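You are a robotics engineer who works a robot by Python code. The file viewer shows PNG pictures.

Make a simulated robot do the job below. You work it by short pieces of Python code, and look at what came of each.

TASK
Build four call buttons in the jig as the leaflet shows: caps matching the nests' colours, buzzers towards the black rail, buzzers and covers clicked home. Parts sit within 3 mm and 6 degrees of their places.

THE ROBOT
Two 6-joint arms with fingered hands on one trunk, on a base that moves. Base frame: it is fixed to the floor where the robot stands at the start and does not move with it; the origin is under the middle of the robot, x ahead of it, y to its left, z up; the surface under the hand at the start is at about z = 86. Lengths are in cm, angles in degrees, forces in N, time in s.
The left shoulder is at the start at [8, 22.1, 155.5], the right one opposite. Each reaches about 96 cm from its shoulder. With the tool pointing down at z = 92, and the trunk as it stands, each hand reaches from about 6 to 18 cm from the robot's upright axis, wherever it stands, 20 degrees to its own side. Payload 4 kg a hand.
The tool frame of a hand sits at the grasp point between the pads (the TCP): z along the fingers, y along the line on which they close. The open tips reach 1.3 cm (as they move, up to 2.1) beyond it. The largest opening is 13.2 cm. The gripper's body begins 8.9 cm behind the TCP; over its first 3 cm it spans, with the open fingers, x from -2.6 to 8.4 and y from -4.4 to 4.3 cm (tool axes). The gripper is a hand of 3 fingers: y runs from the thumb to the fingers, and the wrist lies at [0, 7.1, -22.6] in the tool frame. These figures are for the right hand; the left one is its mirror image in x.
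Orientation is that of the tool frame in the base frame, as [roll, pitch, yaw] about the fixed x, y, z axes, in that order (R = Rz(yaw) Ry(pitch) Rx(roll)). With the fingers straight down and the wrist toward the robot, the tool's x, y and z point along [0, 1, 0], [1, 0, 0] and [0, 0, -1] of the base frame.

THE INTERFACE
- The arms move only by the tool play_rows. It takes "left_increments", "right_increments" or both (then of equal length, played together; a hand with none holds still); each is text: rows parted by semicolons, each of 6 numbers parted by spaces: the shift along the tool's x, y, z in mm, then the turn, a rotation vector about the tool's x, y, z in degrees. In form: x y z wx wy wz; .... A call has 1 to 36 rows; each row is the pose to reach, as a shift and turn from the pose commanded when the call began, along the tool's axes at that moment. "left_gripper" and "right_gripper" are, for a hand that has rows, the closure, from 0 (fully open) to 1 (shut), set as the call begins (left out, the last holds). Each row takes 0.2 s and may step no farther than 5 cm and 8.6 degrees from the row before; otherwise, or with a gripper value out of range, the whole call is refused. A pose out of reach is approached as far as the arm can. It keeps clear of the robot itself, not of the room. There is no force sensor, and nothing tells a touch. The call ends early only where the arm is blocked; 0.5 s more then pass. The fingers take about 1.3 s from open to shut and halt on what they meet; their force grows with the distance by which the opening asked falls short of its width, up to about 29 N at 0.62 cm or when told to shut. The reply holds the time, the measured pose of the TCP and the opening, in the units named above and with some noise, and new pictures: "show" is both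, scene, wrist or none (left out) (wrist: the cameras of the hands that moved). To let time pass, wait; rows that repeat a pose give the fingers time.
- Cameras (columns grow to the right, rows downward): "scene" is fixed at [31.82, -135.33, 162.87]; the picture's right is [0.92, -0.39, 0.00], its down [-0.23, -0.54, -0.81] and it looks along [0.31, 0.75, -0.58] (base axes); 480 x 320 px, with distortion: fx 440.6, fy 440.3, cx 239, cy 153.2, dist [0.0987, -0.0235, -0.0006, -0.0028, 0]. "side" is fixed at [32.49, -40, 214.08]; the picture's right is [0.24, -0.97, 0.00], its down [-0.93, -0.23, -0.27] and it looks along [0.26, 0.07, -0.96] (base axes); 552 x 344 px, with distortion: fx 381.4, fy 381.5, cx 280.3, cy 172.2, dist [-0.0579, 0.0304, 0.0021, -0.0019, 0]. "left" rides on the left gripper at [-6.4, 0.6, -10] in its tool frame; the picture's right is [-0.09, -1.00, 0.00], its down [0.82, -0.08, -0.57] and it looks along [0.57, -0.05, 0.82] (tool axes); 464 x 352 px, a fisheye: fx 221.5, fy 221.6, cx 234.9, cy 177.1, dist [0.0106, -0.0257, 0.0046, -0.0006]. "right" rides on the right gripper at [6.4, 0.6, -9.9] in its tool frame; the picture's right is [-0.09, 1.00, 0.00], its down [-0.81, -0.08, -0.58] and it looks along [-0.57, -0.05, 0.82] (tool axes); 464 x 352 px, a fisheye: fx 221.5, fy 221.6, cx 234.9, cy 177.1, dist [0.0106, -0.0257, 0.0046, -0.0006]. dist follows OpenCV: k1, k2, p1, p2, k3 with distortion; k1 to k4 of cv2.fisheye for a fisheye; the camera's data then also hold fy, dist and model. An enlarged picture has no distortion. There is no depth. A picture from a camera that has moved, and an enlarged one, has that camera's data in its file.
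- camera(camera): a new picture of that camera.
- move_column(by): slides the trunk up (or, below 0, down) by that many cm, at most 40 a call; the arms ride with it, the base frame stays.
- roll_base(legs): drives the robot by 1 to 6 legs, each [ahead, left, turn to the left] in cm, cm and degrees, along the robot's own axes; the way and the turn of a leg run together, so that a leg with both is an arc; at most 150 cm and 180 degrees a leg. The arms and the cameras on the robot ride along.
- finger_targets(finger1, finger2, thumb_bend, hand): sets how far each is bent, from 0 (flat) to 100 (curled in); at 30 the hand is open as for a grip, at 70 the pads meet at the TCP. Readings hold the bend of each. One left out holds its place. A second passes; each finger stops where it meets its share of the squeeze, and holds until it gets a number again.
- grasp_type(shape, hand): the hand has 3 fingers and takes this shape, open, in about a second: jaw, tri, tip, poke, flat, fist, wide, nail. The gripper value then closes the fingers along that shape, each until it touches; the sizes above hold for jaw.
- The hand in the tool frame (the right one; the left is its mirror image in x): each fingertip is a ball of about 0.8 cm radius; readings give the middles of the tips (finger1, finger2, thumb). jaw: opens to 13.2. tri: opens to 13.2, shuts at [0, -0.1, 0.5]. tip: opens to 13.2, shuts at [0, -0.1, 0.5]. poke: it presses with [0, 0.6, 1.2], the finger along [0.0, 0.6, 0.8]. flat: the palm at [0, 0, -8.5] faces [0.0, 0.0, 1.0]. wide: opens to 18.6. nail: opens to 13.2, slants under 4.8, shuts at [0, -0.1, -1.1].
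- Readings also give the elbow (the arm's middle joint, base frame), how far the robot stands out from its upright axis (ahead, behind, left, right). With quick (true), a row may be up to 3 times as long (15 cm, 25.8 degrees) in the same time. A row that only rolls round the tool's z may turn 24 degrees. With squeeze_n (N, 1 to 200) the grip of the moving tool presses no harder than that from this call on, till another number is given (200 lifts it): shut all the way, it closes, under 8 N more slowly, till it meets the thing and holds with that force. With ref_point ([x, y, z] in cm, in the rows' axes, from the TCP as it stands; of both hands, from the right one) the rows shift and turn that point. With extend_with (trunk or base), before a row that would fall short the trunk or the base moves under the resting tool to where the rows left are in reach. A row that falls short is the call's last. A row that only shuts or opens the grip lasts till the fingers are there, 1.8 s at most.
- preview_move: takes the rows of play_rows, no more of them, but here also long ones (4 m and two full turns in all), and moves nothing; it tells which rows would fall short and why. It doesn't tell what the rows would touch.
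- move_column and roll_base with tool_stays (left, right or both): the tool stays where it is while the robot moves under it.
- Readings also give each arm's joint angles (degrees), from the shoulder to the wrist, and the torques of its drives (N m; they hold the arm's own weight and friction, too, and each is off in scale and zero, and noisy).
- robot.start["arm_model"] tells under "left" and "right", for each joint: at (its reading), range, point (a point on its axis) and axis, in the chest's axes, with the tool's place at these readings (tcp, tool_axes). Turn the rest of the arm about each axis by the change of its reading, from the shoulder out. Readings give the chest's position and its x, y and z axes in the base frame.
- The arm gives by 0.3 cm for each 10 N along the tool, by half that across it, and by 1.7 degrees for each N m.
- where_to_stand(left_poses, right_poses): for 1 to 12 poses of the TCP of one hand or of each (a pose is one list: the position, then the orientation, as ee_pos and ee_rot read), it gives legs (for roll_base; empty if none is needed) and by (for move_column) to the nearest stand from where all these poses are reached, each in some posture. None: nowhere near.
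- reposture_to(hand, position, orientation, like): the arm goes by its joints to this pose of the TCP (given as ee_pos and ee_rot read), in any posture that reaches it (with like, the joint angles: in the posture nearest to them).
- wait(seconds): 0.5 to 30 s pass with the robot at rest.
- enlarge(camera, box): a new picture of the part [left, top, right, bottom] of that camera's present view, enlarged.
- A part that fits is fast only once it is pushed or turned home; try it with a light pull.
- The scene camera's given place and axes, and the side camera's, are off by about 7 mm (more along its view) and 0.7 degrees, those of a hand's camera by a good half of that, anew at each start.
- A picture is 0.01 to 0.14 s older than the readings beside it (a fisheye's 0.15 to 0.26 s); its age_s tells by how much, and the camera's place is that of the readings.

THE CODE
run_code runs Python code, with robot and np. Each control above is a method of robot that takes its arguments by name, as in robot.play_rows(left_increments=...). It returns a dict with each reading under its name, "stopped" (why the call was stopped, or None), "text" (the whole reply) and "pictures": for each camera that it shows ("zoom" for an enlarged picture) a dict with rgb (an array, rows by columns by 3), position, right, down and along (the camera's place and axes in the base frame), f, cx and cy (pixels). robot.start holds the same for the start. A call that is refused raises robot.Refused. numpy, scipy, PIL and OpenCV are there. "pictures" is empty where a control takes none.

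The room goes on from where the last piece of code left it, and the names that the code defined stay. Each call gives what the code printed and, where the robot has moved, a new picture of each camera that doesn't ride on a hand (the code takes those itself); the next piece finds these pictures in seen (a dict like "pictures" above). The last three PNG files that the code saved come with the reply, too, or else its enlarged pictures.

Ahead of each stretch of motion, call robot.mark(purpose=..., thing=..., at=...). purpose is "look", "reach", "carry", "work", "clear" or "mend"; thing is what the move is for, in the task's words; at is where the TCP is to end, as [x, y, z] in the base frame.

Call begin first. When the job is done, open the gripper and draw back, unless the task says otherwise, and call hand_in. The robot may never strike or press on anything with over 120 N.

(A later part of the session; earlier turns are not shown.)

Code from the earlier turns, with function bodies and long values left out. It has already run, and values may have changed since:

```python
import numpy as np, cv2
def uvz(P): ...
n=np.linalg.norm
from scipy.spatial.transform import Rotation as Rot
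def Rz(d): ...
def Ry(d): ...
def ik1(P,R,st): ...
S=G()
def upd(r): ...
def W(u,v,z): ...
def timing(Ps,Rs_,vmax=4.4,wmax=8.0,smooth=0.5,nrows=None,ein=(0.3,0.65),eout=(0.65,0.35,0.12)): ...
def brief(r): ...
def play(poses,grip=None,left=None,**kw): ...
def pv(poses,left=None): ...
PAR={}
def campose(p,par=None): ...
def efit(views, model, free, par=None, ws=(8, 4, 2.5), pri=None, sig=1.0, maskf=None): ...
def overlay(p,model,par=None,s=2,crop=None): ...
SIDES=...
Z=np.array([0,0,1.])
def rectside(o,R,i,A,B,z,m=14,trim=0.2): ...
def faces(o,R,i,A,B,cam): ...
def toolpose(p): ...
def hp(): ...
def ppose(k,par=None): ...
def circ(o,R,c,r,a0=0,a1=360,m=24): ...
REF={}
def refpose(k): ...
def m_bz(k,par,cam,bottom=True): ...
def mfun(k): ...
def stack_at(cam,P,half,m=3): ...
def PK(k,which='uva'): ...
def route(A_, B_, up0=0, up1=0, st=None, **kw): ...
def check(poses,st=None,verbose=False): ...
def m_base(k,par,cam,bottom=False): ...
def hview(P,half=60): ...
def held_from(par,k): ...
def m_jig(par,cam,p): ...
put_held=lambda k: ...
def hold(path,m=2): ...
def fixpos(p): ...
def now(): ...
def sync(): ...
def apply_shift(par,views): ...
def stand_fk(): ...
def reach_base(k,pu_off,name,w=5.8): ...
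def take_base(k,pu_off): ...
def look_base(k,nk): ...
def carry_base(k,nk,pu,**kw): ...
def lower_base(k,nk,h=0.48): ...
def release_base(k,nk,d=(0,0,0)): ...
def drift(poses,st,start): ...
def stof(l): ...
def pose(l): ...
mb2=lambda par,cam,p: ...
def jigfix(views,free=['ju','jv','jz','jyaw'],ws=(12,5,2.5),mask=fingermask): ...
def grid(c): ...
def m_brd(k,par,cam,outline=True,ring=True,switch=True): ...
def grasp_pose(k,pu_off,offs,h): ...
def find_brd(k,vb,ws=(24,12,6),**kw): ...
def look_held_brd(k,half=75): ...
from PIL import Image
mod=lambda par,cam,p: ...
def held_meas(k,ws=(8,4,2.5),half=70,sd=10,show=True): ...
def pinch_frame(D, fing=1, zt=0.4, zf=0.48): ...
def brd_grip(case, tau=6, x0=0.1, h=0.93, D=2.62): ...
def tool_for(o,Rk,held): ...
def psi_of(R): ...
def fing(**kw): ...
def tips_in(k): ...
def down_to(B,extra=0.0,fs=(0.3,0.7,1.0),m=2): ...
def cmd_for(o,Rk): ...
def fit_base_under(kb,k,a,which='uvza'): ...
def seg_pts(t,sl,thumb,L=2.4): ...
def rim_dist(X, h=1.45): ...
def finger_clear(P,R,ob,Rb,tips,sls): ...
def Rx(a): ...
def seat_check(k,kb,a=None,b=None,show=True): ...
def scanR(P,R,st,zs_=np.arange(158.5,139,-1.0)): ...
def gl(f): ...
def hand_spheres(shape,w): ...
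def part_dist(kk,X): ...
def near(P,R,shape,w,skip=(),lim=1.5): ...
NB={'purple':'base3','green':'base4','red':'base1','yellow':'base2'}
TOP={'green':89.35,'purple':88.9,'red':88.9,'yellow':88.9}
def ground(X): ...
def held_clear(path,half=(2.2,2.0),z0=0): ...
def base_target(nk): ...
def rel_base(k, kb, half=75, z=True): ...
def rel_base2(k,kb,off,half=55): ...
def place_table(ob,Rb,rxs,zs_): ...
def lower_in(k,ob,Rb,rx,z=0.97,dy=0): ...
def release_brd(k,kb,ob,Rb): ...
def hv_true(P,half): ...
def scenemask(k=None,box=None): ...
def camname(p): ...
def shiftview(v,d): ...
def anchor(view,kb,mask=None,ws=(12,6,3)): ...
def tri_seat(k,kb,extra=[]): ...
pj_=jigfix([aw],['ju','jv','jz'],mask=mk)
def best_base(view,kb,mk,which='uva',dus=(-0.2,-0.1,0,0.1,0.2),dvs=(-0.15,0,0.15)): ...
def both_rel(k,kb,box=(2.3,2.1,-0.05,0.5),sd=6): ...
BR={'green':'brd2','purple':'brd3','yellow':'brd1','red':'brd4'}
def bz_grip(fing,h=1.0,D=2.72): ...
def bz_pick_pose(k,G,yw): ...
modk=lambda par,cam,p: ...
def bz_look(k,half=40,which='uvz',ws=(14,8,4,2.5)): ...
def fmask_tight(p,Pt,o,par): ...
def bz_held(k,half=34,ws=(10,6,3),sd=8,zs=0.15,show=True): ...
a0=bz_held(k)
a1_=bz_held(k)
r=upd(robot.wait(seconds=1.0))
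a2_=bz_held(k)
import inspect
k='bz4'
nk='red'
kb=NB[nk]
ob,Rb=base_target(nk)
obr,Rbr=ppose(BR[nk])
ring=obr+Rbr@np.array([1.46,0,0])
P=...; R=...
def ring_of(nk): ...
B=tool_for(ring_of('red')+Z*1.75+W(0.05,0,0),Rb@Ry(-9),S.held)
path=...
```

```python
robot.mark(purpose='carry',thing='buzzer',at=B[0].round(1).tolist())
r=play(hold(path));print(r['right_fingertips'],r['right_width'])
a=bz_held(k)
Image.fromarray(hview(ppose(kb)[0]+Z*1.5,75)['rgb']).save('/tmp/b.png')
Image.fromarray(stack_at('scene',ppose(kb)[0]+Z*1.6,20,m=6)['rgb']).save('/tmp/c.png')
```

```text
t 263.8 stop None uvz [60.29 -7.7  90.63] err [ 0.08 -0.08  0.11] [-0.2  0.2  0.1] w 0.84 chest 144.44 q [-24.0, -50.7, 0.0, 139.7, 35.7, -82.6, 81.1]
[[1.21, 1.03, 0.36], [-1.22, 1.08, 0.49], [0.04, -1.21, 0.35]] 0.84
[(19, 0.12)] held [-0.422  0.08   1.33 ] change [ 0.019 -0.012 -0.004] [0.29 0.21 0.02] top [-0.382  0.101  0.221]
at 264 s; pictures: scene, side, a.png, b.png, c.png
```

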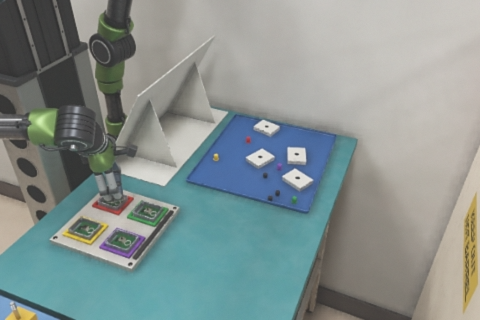

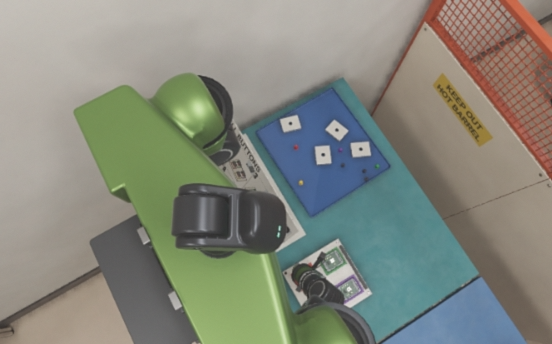

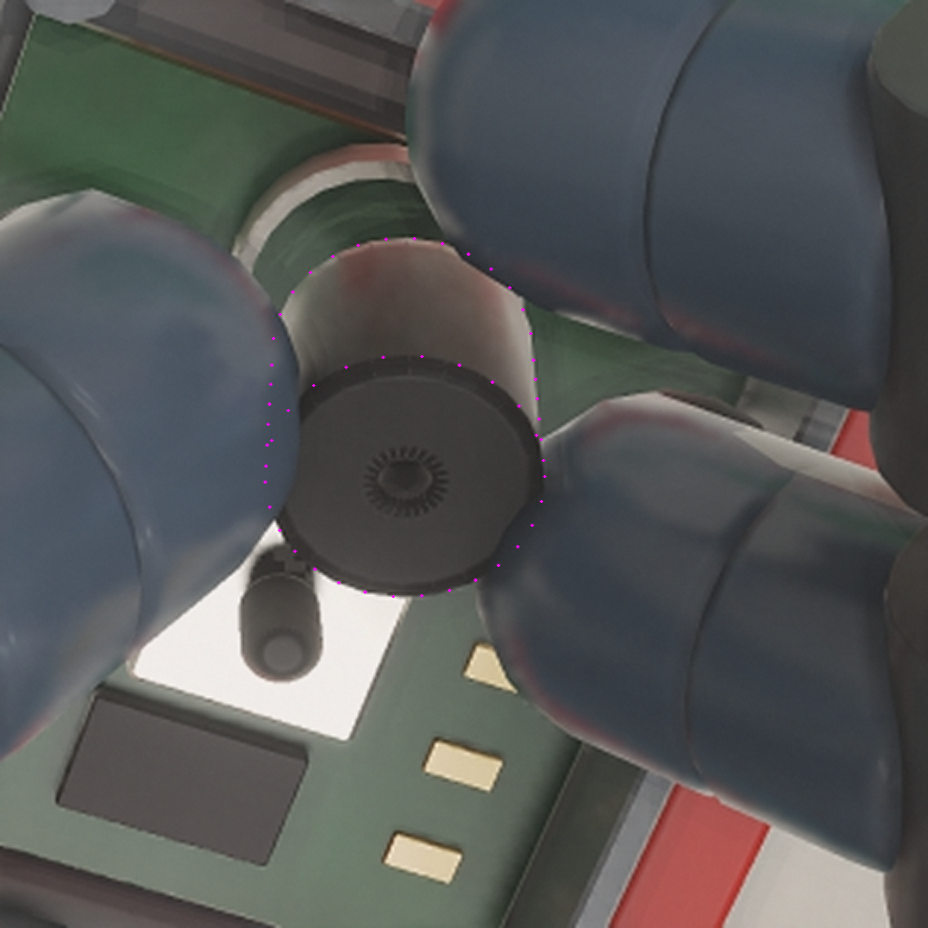

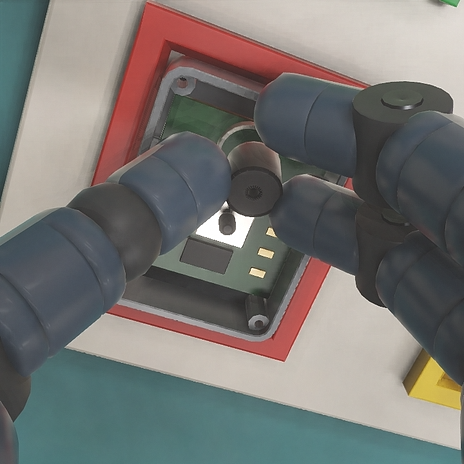

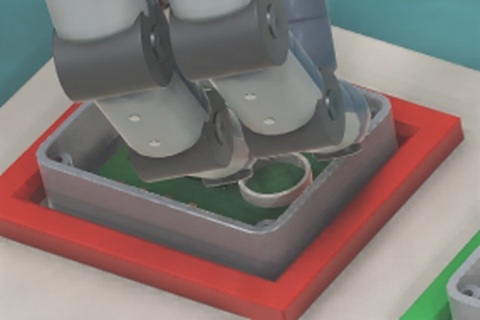

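```python
def cylmask(k,r_=0.66,h=1.15,z0=-0.05):
    o,Rk=ppose(k)
    def f(p,Pt,cam,par):
        ok=fmask_tight(p,Pt,cam,par)
        q=(Pt-o)@Rk;c=(cam-o)@Rk
        for z in np.linspace(z0,h,8):
            t=(z-q[:,2])/(c[2]-q[:,2]);X=q+(c-q)*t[:,None]
            ok&=~((t>-0.02)&(n(X[:,:2],axis=1)<r_))
        return ok
    return f
def bodymask(extra):
    P,R=now();H=hand_spheres('jaw',S.r['right_width']);X=P+H[:,:3]@R.T;far=H[:,2]<-1.2
    def f(p,Pt,cam,par):
        ok=extra(p,Pt,cam,par);d=Pt-cam;L=n(d,axis=1);d=d/L[:,None]
        for c,rr in zip(X[far],H[far,3]):
            t=np.clip(d@(c-cam),0,L);ok&=n(cam+d*t[:,None]-c,axis=1)>rr+0.05
        return ok
    return f
def m_ringsw(kk,par,cam):
    o,R=ppose(kk,par);o0,R0_=refpose(kk);E=[]
    for i in range(4):
        nn=R0_@SIDES[i][0];f=faces(o0,R0_,i,0.57,0.57,cam)
        if f<0: E.append((*rectside(o,R,i,par['sw'],par['sw'],par['sh'],10,0.1),'grey',8,-nn))
    P,T=circ(o,R,(par['rx'],0,par['rh']),par['ro'],m=60);E.append((P,T,'grey',6,-np.cross(T,Z)))
    P,T=circ(o,R,(par['rx'],0,par['rh']),par['ri'],m=60);E.append((P,T,'grey',6,np.cross(T,Z)))
    return E
aw=hview(ppose(kb)[0]+Z*1.2,115);mk=bodymask(cylmask(k))
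pj=jigfix([aw],['ju','jv','jz'],mask=mk)
az=hview(ppose(k)[0]+Z*0.0,40)
kr=BR['red'];P0_=dict(PAR)
for x in 'uvz':P0_[kr+'_'+x]+=pj['j'+x]-PAR['j'+x]
Image.fromarray(overlay(az,lambda p_,cam,p:m_ringsw(kr,p_,cam),P0_,2)).save('/tmp/a.png')
Image.fromarray(overlay(aw,lambda p_,cam,p:m_jig(p_,cam,p),pj,2)).save('/tmp/b.png')
```

```text
jig shift {'ju': 0.005, 'jv': 0.038, 'jz': -0.136} [(85, 0.16)]
at 264 s; pictures: a.png, b.png
```

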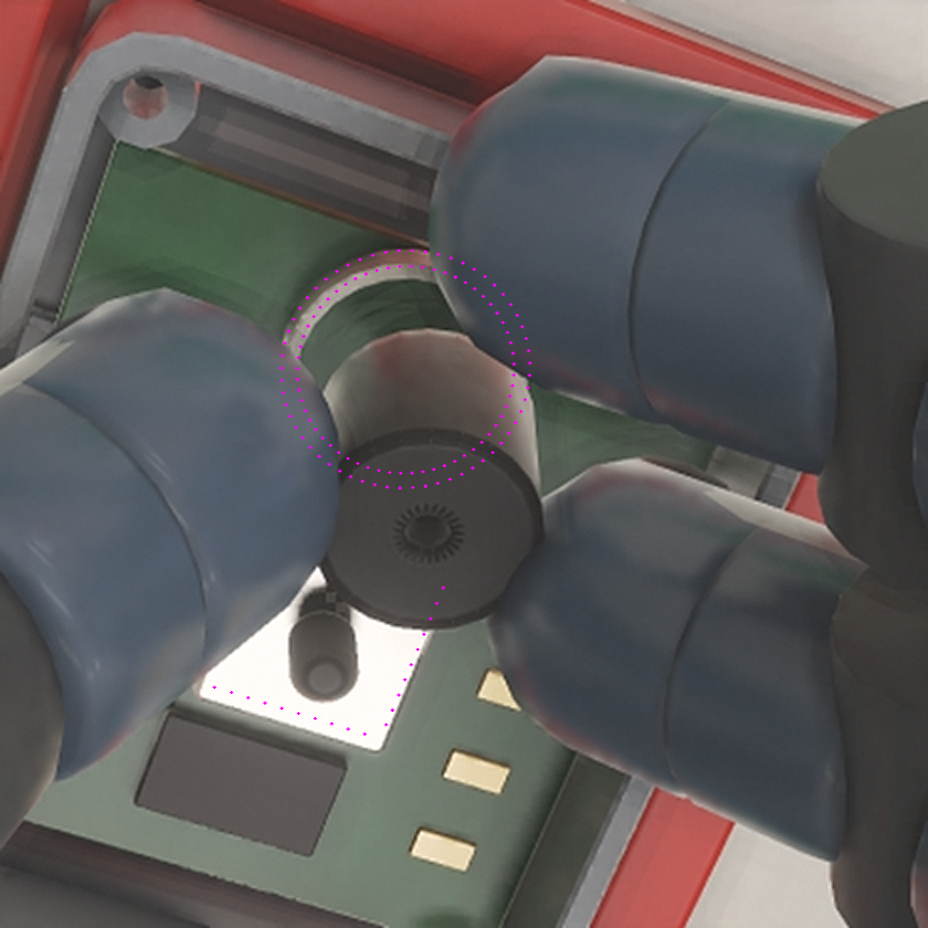

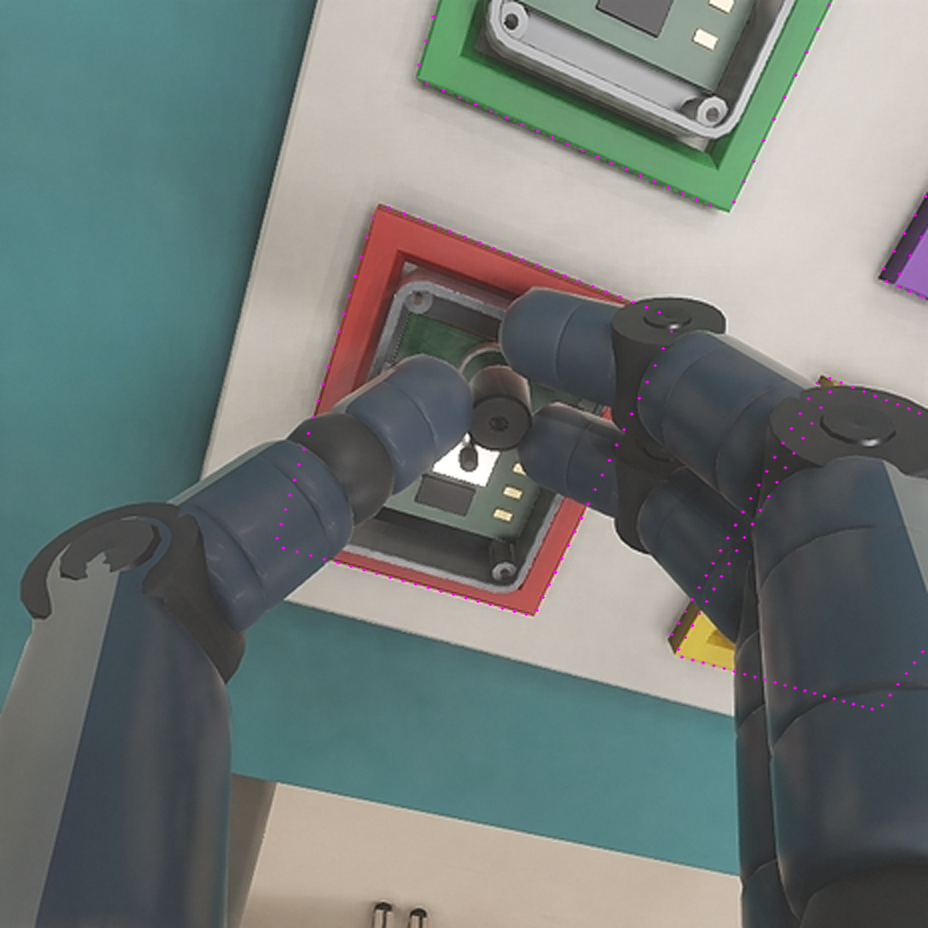

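```python
def m_ringsw(kk,par,cam):
    o,R=ppose(kk,par);o0,R0_=refpose(kk);E=[]
    for i in range(4):
        nn=R0_@SIDES[i][0];f=faces(o0,R0_,i,0.57,0.57,cam)
        if f<0: E.append((*rectside(o,R,i,par['sw'],par['sw'],par['sh'],10,0.1),'lum',8,-nn))
    c0=o0+R0_@np.array([par['rx'],0,0]);d=R0_.T@(cam-c0);azr=np.degrees(np.arctan2(d[1],d[0]))
    P,T=circ(o,R,(par['rx'],0,par['rh']),par['ri'],azr-85,azr+85,40);E.append((P,T,'lum',5,np.cross(T,Z)))
    return E
def bz_rel(k,nk,dj=None,show=True,zs=0.03):
    kr=BR[nk];kb=NB[nk];bz_held(k,show=False,zs=zs);mk=bodymask(cylmask(k))
    aw=hview(ppose(kb)[0]+Z*1.2,115);pj=jigfix([aw],['ju','jv','jz'],mask=mk)
    az=hview(ring_of(nk)+Z*1.0,40);P0_=dict(PAR)
    for x in 'uvz':P0_[kr+'_'+x]+=pj['j'+x]-PAR['j'+x]
    P0_[kr+'_z']=87.75+pj['jz']-PAR['jz']
    REF[kr]=ppose(kr,P0_);pb,_=efit([az],lambda p_,cam,p:m_ringsw(kr,p_,cam),PK(kr,'uv'),par=P0_,ws=(10,6,3),maskf=mk);REF.pop(kr)
    print('board',[round(pb[kr+'_'+x]-P0_[kr+'_'+x],3) for x in 'uv'],efit.info)
    obr,Rbr=ppose(kr,pb);rg=obr+Rbr@np.array([1.46,0,-0.36]);o,Rk=ppose(k);Rb=Rz(-45.7)
    def mdl(p_,cam,p):
        P_,T_=circ(obr,Rbr,(1.46,0,p_['rh']),p_['ri'],m=50);return m_ringsw(kr,p_,cam)+[(P_,T_)]+m_bz(k,p_,cam)
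    if show: Image.fromarray(overlay(az,mdl,pb,2)).save('/tmp/a.png')
    print('buzzer vs ring',(Rb.T@(o-rg)).round(3),'tilt',np.degrees(Rot.from_matrix(Rb.T@Rk).as_rotvec()).round(1))
    P,R=now();print('tips',[(Rb.T@(P+R@np.array(t)-rg)).round(2).tolist() for t in S.r['right_fingertips']],'tau',np.round(S.r['right_torques'],1) if 'right_torques' in S.r else [x for x in S.r if 'torq' in x])
    return rg
rg=bz_rel(k,'red')
print([x for x in S.r])
```

```text
[(19, 0.12)] held [-0.424  0.078  1.335] change [-0.003 -0.002  0.006] [0.04 0.01 0.01] top [-0.385  0.1    0.226]
jig shift {'ju': 0.004, 'jv': 0.038, 'jz': -0.136} [(85, 0.17)]
board [np.float64(-0.075), np.float64(-0.016)] [(31, 0.31)]
buzzer vs ring [ 0.127 -0.011  1.888] tilt [ 0.1 -8.9  0.2]
tips [[1.79, -0.13, 3.21], [-0.3, -1.26, 2.67], [-0.22, 1.35, 2.82]] tau ['left_joint torques', 'right_joint torques']
['stopped', 'text', 'time_s', 'left_ee_pos', 'left_ee_rot', 'left_width', 'left_shape', 'left_bend', 'left_fingertips', 'left_joint angles', 'left_joint torques', 'left_elbow', 'right_ee_pos', 'right_ee_rot', 'right_width', 'right_shape', 'right_bend', 'right_fingertips', 'right_joint angles', 'right_joint torques', 'right_elbow', "right joints allow a turn about the tool's z of", 'trunk travel left (down, up)', 'robot x, y, heading', 'stands out', 'chest position', 'chest axes', 'pictures']
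at 264 s; pictures: a.png
```

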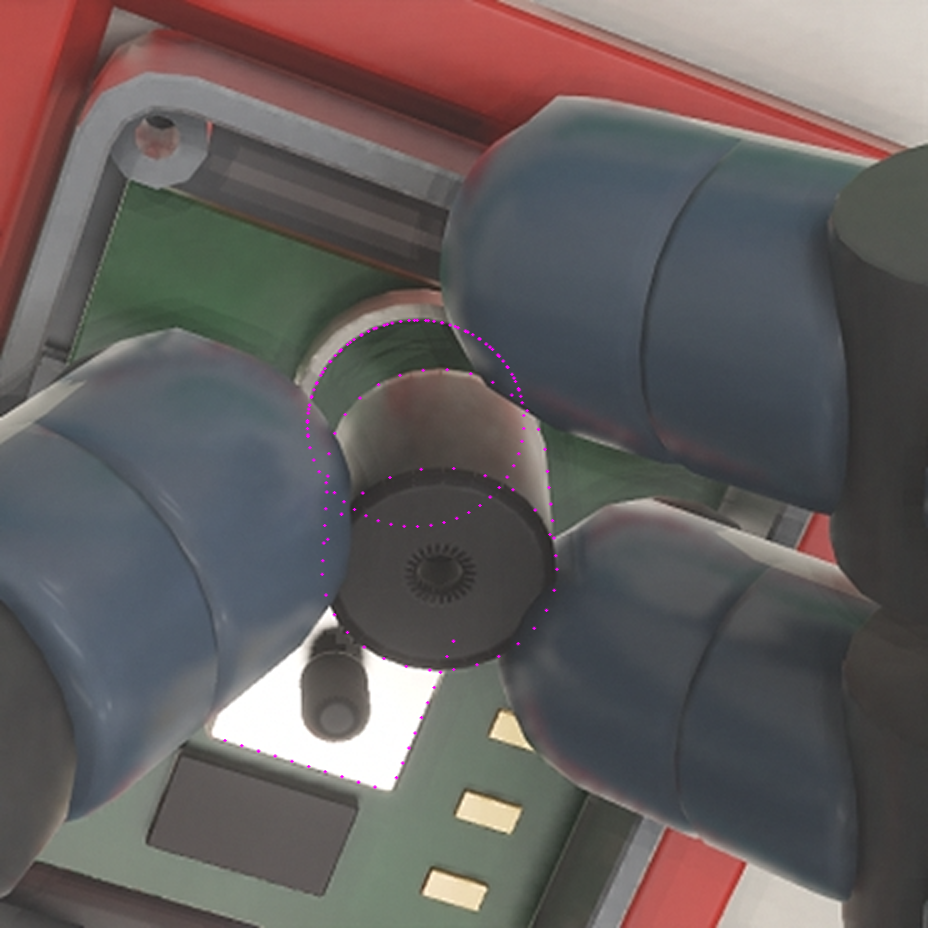

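```python
def tau(): return np.round(S.r['right_joint torques'],1)
print(tau())
P,R=S.cmd['right'];Bq=(P+W(-0.05,0.0,-0.92),R)
robot.mark(purpose='carry',thing='buzzer',at=Bq[0].round(1).tolist())
r=play(hold([(P+(Bq[0]-P)*f,R) for f in (0.3,0.7,1.0)]));print(tau())
rg=bz_rel(k,'red')
Image.fromarray(stack_at('scene',ppose(kb)[0]+Z*1.6,20,m=6)['rgb']).save('/tmp/c.png')
```

```text
[ 0.1 -5.5 -0.4  7.   0.4  0.   0. ]
t 264.8 stop None uvz [60.36 -7.54 90.03] err [ 0.27 -0.06  0.43] [-0.4  0.1  0.1] w 0.89 chest 144.45 q [-24.5, -50.4, 0.0, 138.4, 35.7, -81.4, 80.8]
[-0.4 -6.6 -0.4  5.   0.5  0.1  0.1]
[(20, 0.08)] held [-0.438  0.079  1.339] change [-0.013  0.001  0.004] [-0.   -0.5  -0.03] top [-0.388  0.101  0.23 ]
jig shift {'ju': -0.203, 'jv': -0.097, 'jz': -0.365} [(60, 0.19)]
board [np.float64(-0.084), np.float64(-0.012)] [(17, 0.09)]
buzzer vs ring [0.287 0.113 1.191] tilt [-0.2 -8.7  0.2]
tips [[1.95, 0.0, 2.53], [-0.13, -1.13, 1.97], [-0.06, 1.48, 2.13]] tau ['left_joint torques', 'right_joint torques']
at 265 s; pictures: scene, side, a.png, c.png
```

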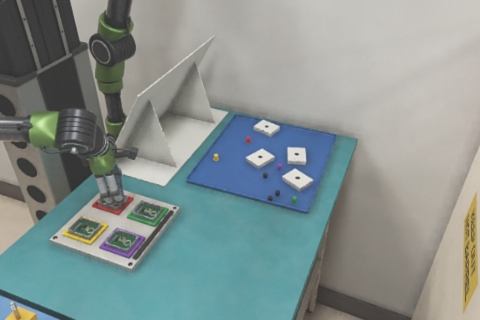

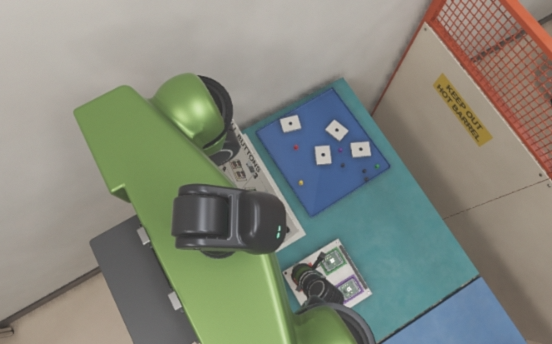

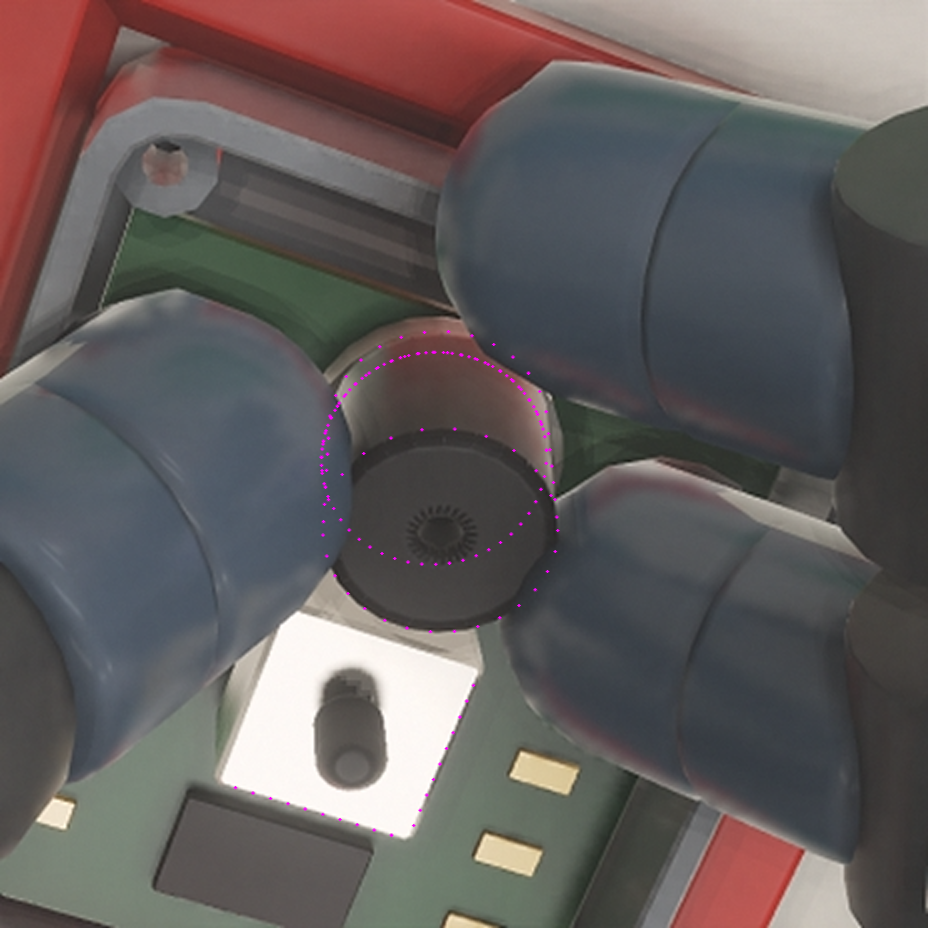

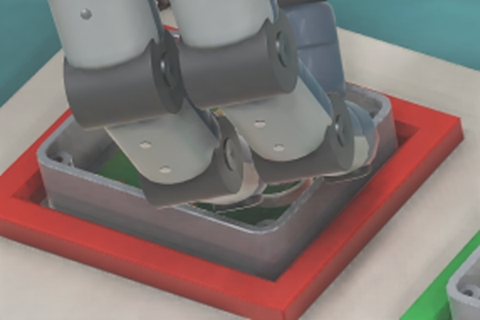

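```python
vs=stack_at('scene',ppose(kb)[0]+Z*2.2,22,m=6);o_,Rc=campose(vs)
P,R=hp();im=overlay(vs,lambda p_,cam,p:m_base(kb,p_,cam),PAR,2)
for i,t in enumerate(S.r['right_fingertips']):
    X=P+seg_pts(t,(38,38,27)[i],i==2)@R.T
    for j,(x,y) in enumerate((pj_(o_,Rc,vs,X)+.5)*2-.5): cv2.circle(im,(int(x),int(y)),4 if j==0 else 1,(0,255,0),-1)
    c=X[0];d=c-o_;d/=n(d);e1=np.cross(d,Z);e1/=n(e1);e2=np.cross(d,e1);tt=np.linspace(0,2*np.pi,40)
    for x,y in (pj_(o_,Rc,vs,c+0.8*(np.cos(tt)[:,None]*e1+np.sin(tt)[:,None]*e2))+.5)*2-.5: cv2.circle(im,(int(x),int(y)),1,(0,255,255),-1)
Image.fromarray(im).save('/tmp/a.png')
Image.fromarray(cv2.resize(vs['rgb'],None,fx=2,fy=2,interpolation=cv2.INTER_CUBIC)).save('/tmp/b.png')
print(uvz(o_),S.r['right_fingertips'],S.r['right_bend']);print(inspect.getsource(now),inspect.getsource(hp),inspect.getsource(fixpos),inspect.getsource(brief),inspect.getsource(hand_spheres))
```

```text
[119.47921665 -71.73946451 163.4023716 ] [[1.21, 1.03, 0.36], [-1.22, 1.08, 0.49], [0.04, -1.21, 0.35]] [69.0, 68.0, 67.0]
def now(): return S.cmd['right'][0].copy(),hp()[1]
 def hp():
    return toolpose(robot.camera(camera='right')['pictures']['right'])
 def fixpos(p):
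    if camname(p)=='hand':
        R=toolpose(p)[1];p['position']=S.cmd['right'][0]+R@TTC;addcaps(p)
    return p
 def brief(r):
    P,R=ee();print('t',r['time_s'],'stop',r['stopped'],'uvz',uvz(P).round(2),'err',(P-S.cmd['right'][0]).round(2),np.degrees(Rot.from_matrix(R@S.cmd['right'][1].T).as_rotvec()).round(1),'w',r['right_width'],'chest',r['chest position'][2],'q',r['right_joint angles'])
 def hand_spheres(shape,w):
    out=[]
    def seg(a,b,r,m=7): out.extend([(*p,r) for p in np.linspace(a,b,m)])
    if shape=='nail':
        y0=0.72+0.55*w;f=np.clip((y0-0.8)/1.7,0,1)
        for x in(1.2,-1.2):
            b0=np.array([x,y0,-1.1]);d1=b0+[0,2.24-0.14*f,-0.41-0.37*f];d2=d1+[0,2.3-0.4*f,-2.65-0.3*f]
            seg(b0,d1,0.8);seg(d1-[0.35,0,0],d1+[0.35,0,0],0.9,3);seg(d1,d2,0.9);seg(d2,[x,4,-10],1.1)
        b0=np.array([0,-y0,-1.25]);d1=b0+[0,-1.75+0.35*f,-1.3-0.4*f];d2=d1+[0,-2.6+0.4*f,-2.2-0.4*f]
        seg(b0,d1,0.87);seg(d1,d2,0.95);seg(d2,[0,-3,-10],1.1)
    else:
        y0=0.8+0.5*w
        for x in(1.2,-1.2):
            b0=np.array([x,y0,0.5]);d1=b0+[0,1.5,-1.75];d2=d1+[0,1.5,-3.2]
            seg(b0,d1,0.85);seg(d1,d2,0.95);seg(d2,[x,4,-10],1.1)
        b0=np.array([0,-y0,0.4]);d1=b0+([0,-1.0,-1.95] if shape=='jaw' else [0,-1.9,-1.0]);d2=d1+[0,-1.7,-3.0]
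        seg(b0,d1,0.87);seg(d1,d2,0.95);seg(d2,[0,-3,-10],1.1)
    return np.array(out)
at 265 s; pictures: a.png, b.png
```

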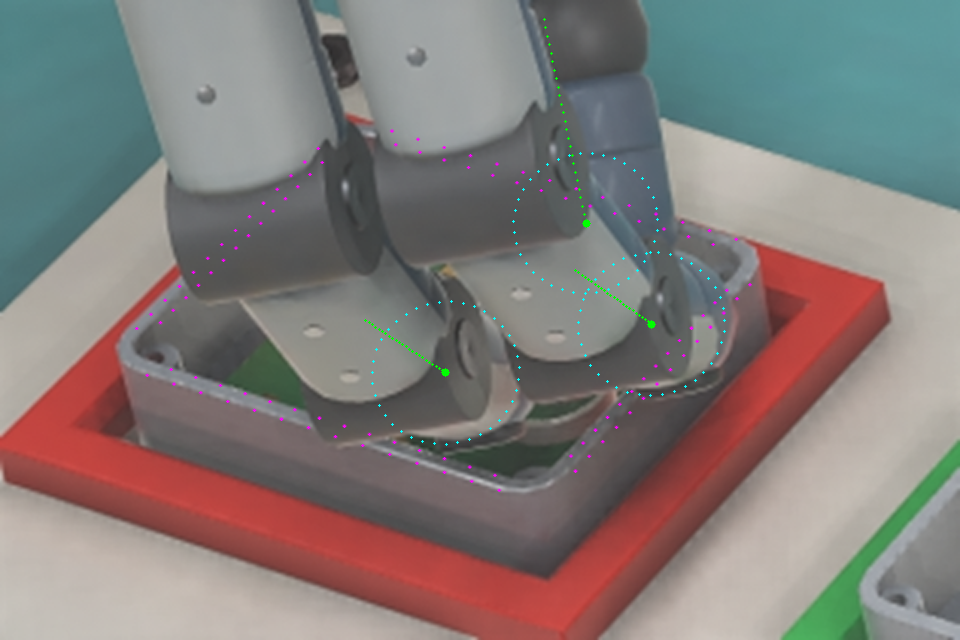

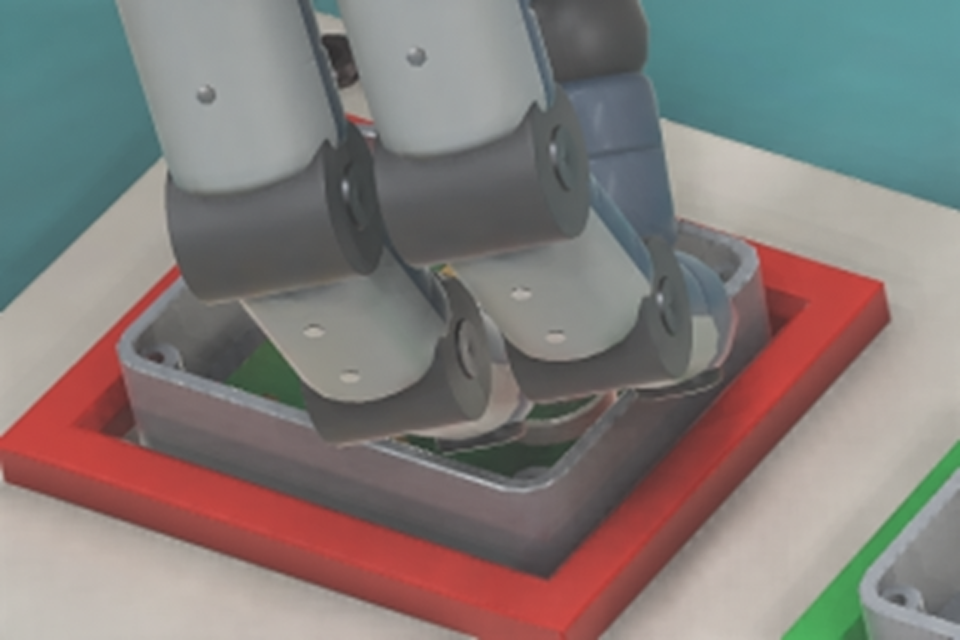

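```python
a_new=bz_held(k,show=False,zs=0.03)
def warp_to(p,ref):
    # both pictures ride on the hand: compare in tool frame
    Pa,Ra=toolpose(ref);Pb,Rb_=toolpose(p)
    Ca=Ra.T@np.stack([ref['right'],ref['down'],ref['along']],1);Cb=Rb_.T@np.stack([p['right'],p['down'],p['along']],1)
    return Ca,Cb
g0=a['rgb'];g1=a_new['rgb']
fl=cv2.calcOpticalFlowFarneback(cv2.cvtColor(g0,cv2.COLOR_RGB2GRAY),cv2.cvtColor(g1,cv2.COLOR_RGB2GRAY),None,0.5,3,31,5,7,1.5,0)
for nm,(x,y) in dict(bz=(203,240),f2line=(350,290),f2edge=(250,320),f1line=(325,110),f1edge=(207,50),thline=(60,240),thedge=(148,210)).items(): print(nm,fl[y-5:y+5,x-5:x+5].mean((0,1)).round(2))
Image.fromarray(cv2.resize(np.dstack([cv2.cvtColor(g0,cv2.COLOR_RGB2GRAY),cv2.cvtColor(g1,cv2.COLOR_RGB2GRAY),cv2.cvtColor(g1,cv2.COLOR_RGB2GRAY)]),None,fx=2,fy=2)).save('/tmp/a.png')
print(ik1(*B,S.st)[0].round(2),ik1(*S.cmd['right'],S.st)[0].round(2))
T=[];Qs=[];Ps=[]
for i in range(6):
    rr=robot.camera(camera='right')
    print([x for x in rr][:6]) if i==0 else None
    if 'right_joint torques' in rr: T.append(rr['right_joint torques'])
print(np.round(T,1))
```

```text
[(17, 0.11)] held [-0.433  0.079  1.341] change [ 0.005 -0.     0.002] [-0.04  0.24 -0.01] top [-0.388  0.1    0.232]
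bz [1.99 2.46]
f2line [-0.07  0.1 ]
f2edge [40.75 14.57]
f1line [-0.02 -0.05]
f1edge [3.35 4.25]
thline [ 0.08 -0.06]
thedge [0.6  0.93]
[-21.83 -51.37   0.   139.48  36.23 -83.06  78.73] [-21.98 -51.19   0.   137.89  36.33 -81.84  78.01]
['stopped', 'text', 'taken', 'pictures']
[]
at 265 s; pictures: a.png
```

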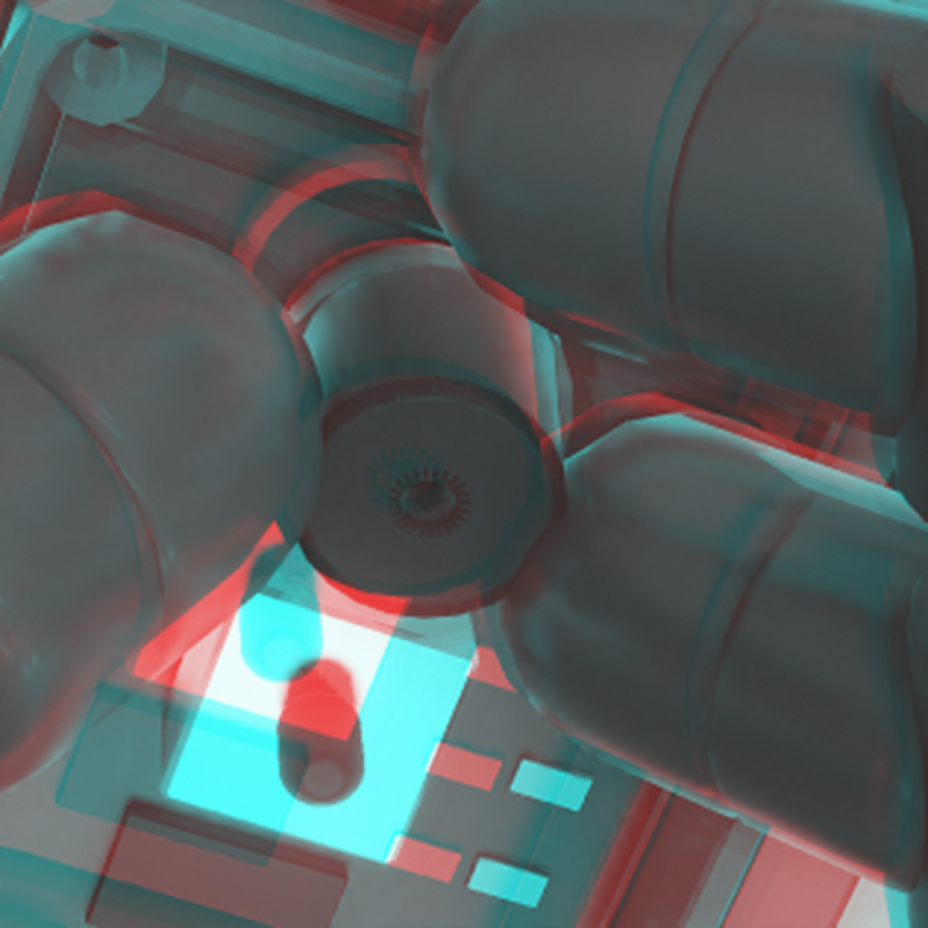

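```python
print([x for x in a], [x for x in a_new])
def Kof(p): return np.array([[p['f'],0,p['cx']],[0,p.get('fy',p['f']),p['cy']],[0,0,1.]])
def same_view(p,ref):
    Ca,Cb=warp_to(p,ref);H=Kof(ref)@Ca.T@Cb@np.linalg.inv(Kof(p));return cv2.warpPerspective(p['rgb'],H,ref['rgb'].shape[1::-1],flags=cv2.INTER_CUBIC)
g1=same_view(a_new,a)
def duo(g0,g1,fn='/tmp/a.png'):
    f=lambda g:np.clip(cv2.cvtColor(g,cv2.COLOR_RGB2GRAY)*1.8,0,255).astype(np.uint8)
    Image.fromarray(cv2.resize(np.dstack([f(g0),f(g1),f(g1)]),None,fx=2,fy=2)).save(fn)
duo(g0,g1)
```

```text
['position', 'right', 'down', 'along', 'f', 'cx', 'cy', 'age_s', 'rgb', 'caps', '_rgb'] ['position', 'right', 'down', 'along', 'f', 'cx', 'cy', 'age_s', 'rgb', 'caps', '_rgb']
at 265 s; pictures: a.png
```

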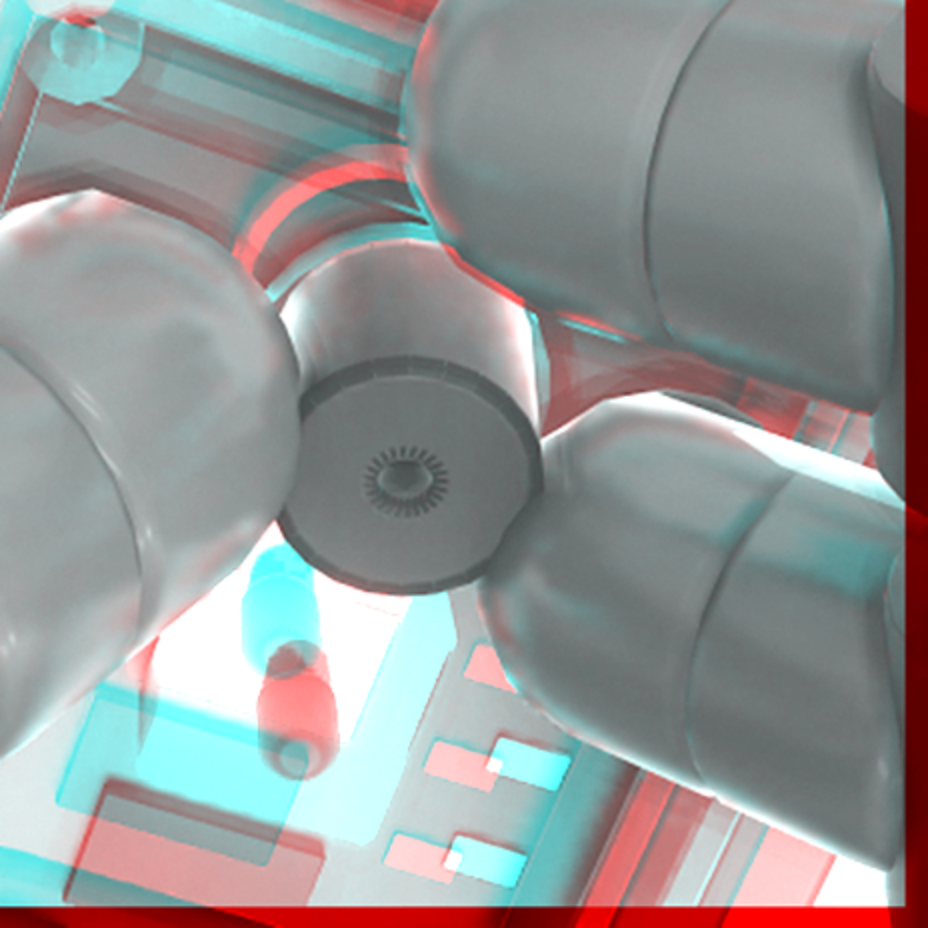

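```python
ah=hview(ppose(kb)[0]+Z*2.2,85)
Image.fromarray(cv2.resize(ah['rgb'],None,fx=2,fy=2,interpolation=cv2.INTER_CUBIC)).save('/tmp/a.png')
vz=stack_at('scene',ring_of('red')+Z*1.7+W(0,-1,0),12,m=10)
g=vz['rgb'].astype(float);g=np.clip((g/255)**0.8*1.15*255,0,255).astype(np.uint8)
Image.fromarray(cv2.resize(g,None,fx=2,fy=2,interpolation=cv2.INTER_CUBIC)).save('/tmp/b.png')
Image.fromarray(robot.camera(camera='left')['pictures']['left']['rgb']).save('/tmp/c.png')
print(uvz(S.cmd['left'][0]),uvz(np.array(S.r['right_elbow'])))
```

```text
[25.5310606  36.82965578 64.54      ] [ 27.76406681 -27.86230418 117.54      ]
at 265 s; pictures: a.png, b.png, c.png
```

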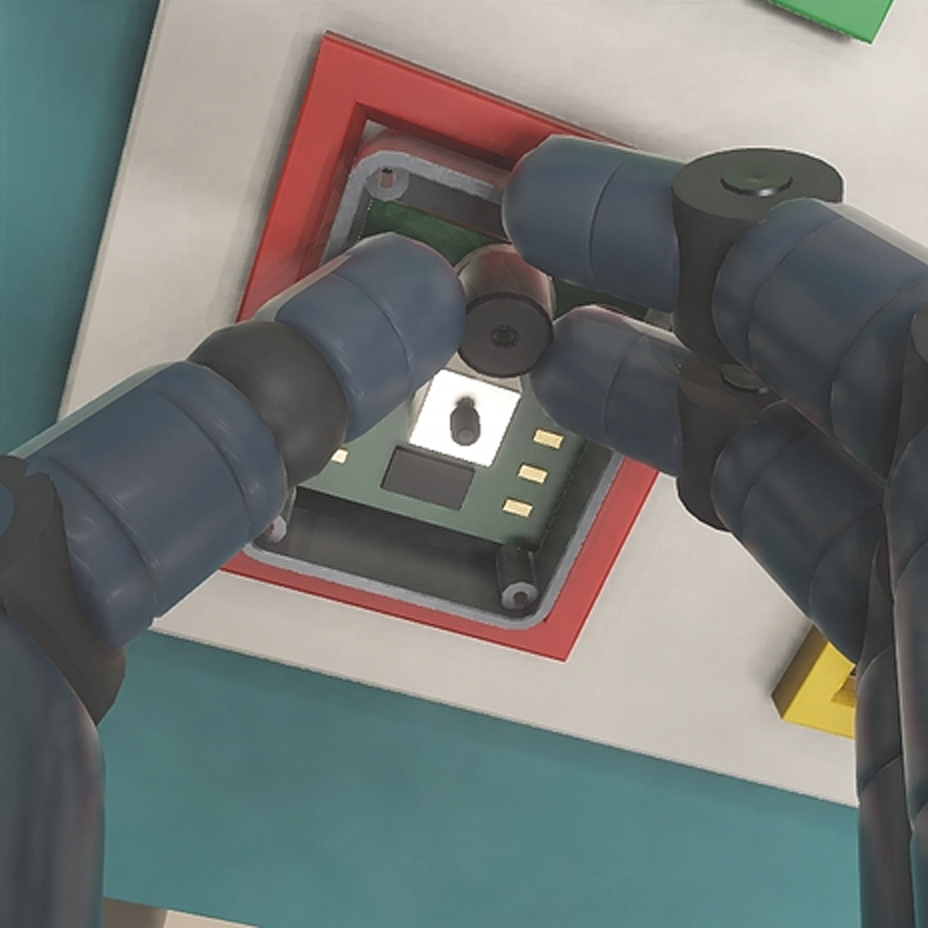

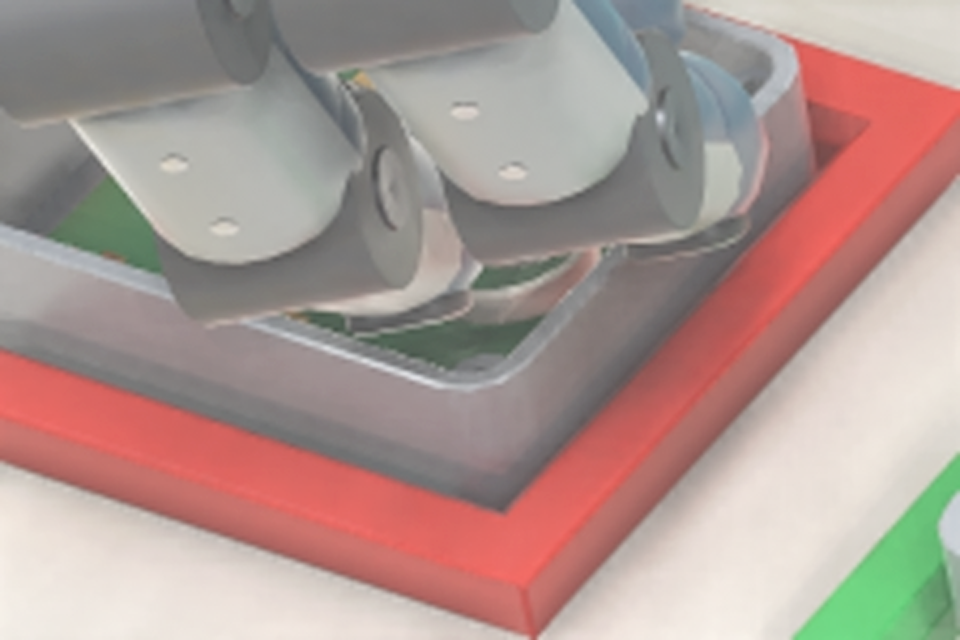

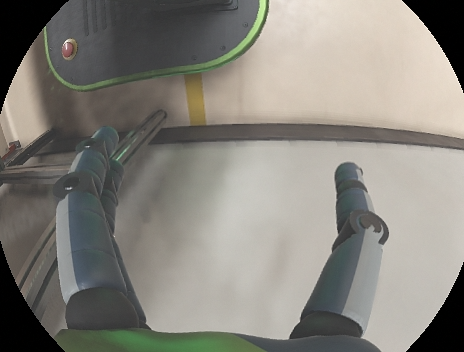

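```python
def ray_of(p,xy_,s=2):
    o_,Rc=campose(p);x,y=(np.array(xy_)+.5)/s-.5;d=Rc@np.array([(x-p['cx'])/p['f'],(y-p['cy'])/p['f'],1]);return o_,d/n(d)
# actual tool pose in the true frame
Pc,Rt=now();Pt=Pc+W(0.203,0.097,0.365)
# scene bias from the base outline
vsb=stack_at('scene',ppose(kb)[0]+Z*1.6,20,m=6);Pb0=dict(PAR);PAR['base1_u']=58.53;PAR['base1_v']=-7.93
pb=best_base(vsb,kb,scenemask(),'uv');dsc=W(pb[kb+'_u']-PAR[kb+'_u'],pb[kb+'_v']-PAR[kb+'_v'],0);print(uvz(dsc))
ob,Rb=base_target('red')
def tri2(h,s_):
    o1,d1=ray_of(ah,h);o1=o1+(Pt-Pc);o2,d2=ray_of(vz,s_);o2=o2-dsc
    t=np.linalg.lstsq(np.stack([d1,-d2],1),o2-o1,rcond=None)[0];X1=o1+d1*t[0];X2=o2+d2*t[1];X=(X1+X2)/2
    print('tool',(Rt.T@(X-Pt)).round(2),'base',(Rb.T@(X-ob)).round(2),'gap',n(X1-X2).round(2))
tri2((757,178),(668,122));tri2((745,378),(390,187))
def onx(s_,xt):
    o2,d2=ray_of(vz,s_);o2=o2-dsc;q=Rt.T@(o2-Pt);e=Rt.T@d2
    print('ray dir in tool',e.round(2),'closest to TCP',(q-e*(q@e)).round(2))
    for yy in xt:
        X=q+e*(yy-q[1])/e[1];print('  tool',X.round(2),'base',(Rb.T@(Pt+Rt@X-ob)).round(2))
for s_ in [(350,330),(468,308),(622,255),(745,230)]: onx(s_,(0.8,1.1,1.4,1.8))
print([(Rb.T@(Pt+Rt@np.array(t)-ob)).round(2).tolist() for t in S.r['right_fingertips']])
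```

```text
base scene [np.float64(0.053), np.float64(0.062)] [(23, 0.76)]
[0.05288983 0.06150942 0.        ]
tool [ 1.91  2.76 -0.99] base [ 4.49 -1.29  4.12] gap 0.09
tool [-0.45  2.75 -0.86] base [ 2.44 -2.34  3.59] gap 0.02
ray dir in tool [-0.33 -0.77  0.54] closest to TCP [-1.69  1.59  1.24]
  tool [-2.02  0.8   1.79] base [ 0.73 -1.3   0.53]
  tool [-1.9   1.1   1.58] base [ 0.93 -1.51  0.79]
  tool [-1.77  1.4   1.37] base [ 1.14 -1.72  1.04]
  tool [-1.6   1.8   1.09] base [ 1.4  -2.    1.38]
ray dir in tool [-0.32 -0.78  0.54] closest to TCP [-0.81  1.32  1.41]
  tool [-1.03  0.8   1.78] base [ 1.6  -0.85  0.72]
  tool [-0.91  1.1   1.57] base [ 1.8  -1.07  0.97]
  tool [-0.78  1.4   1.36] base [ 2.   -1.28  1.23]
  tool [-0.62  1.8   1.08] base [ 2.26 -1.56  1.56]
ray dir in tool [-0.31 -0.78  0.54] closest to TCP [0.37 0.88 1.48]
  tool [0.34 0.8  1.53] base [ 2.75 -0.24  1.21]
  tool [0.46 1.1  1.32] base [ 2.95 -0.46  1.46]
  tool [0.58 1.4  1.11] base [ 3.14 -0.67  1.71]
  tool [0.74 1.8  0.84] base [ 3.4  -0.96  2.04]
ray dir in tool [-0.3  -0.78  0.54] closest to TCP [1.3  0.62 1.63]
  tool [1.37 0.8  1.5 ] base [3.66 0.22 1.42]
  tool [1.49 1.1  1.29] base [3.85 0.   1.67]
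  tool [1.61 1.4  1.08] base [ 4.04 -0.21  1.92]
  tool [1.76 1.8  0.81] base [ 4.3  -0.5   2.26]
[[3.39, -0.06, 2.53], [1.3, -1.19, 1.97], [1.38, 1.43, 2.13]]
at 265 s; pictures: 2387_zoom.png, 2389_zoom.png, 2391_zoom.png
```

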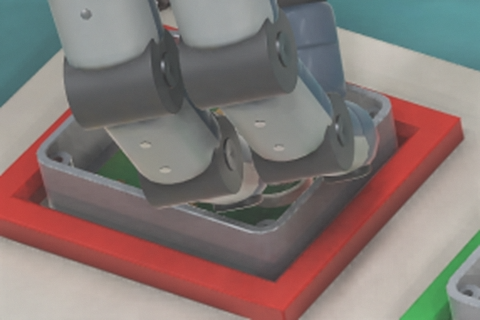

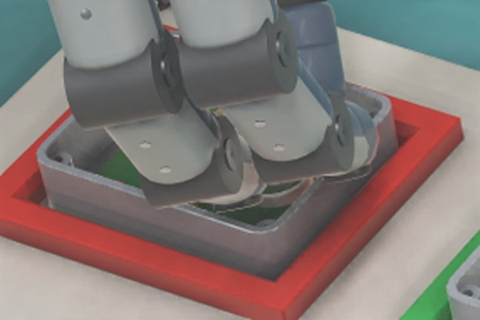

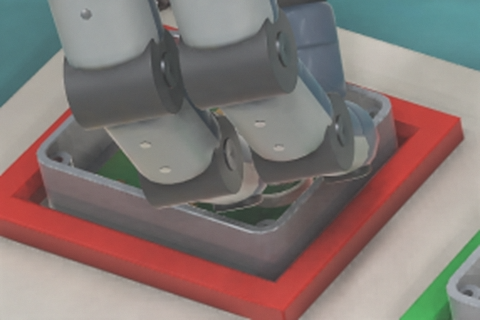

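```python
P,R=S.cmd['right'];Bq=(P+W(-0.06,-0.01,0.33),R)
robot.mark(purpose='carry',thing='buzzer',at=Bq[0].round(1).tolist())
r=play(hold([(P+(Bq[0]-P)*f,R) for f in (0.6,1.0)]));print(tau())
rg=bz_rel(k,'red')
```

```text
t 265.8 stop None uvz [60.31 -7.49 89.97] err [ 0.32 -0.03  0.04] [-0.3  0.3  0.1] w 0.89 chest 144.43 q [-24.6, -50.6, 0.0, 138.5, 35.7, -81.4, 80.9]
[-0.3 -6.6 -0.4  6.8  0.4  0.1  0.1]
[(9, 0.28)] held [-0.339  0.086  1.354] change [0.093 0.006 0.014] [-1.39  8.24  0.28] top [-0.454  0.08   0.25 ]
jig shift {'ju': -0.193, 'jv': -0.089, 'jz': -0.039} [(68, 0.21)]
board [np.float64(-0.086), np.float64(-0.018)] [(19, 0.07)]
buzzer vs ring [0.306 0.138 1.197] tilt [  2.3 -16.7   0.3]
tips [[1.89, -0.01, 2.52], [-0.2, -1.14, 1.98], [-0.13, 1.47, 2.13]] tau ['left_joint torques', 'right_joint torques']
at 266 s; pictures: scene, side, a.png
```

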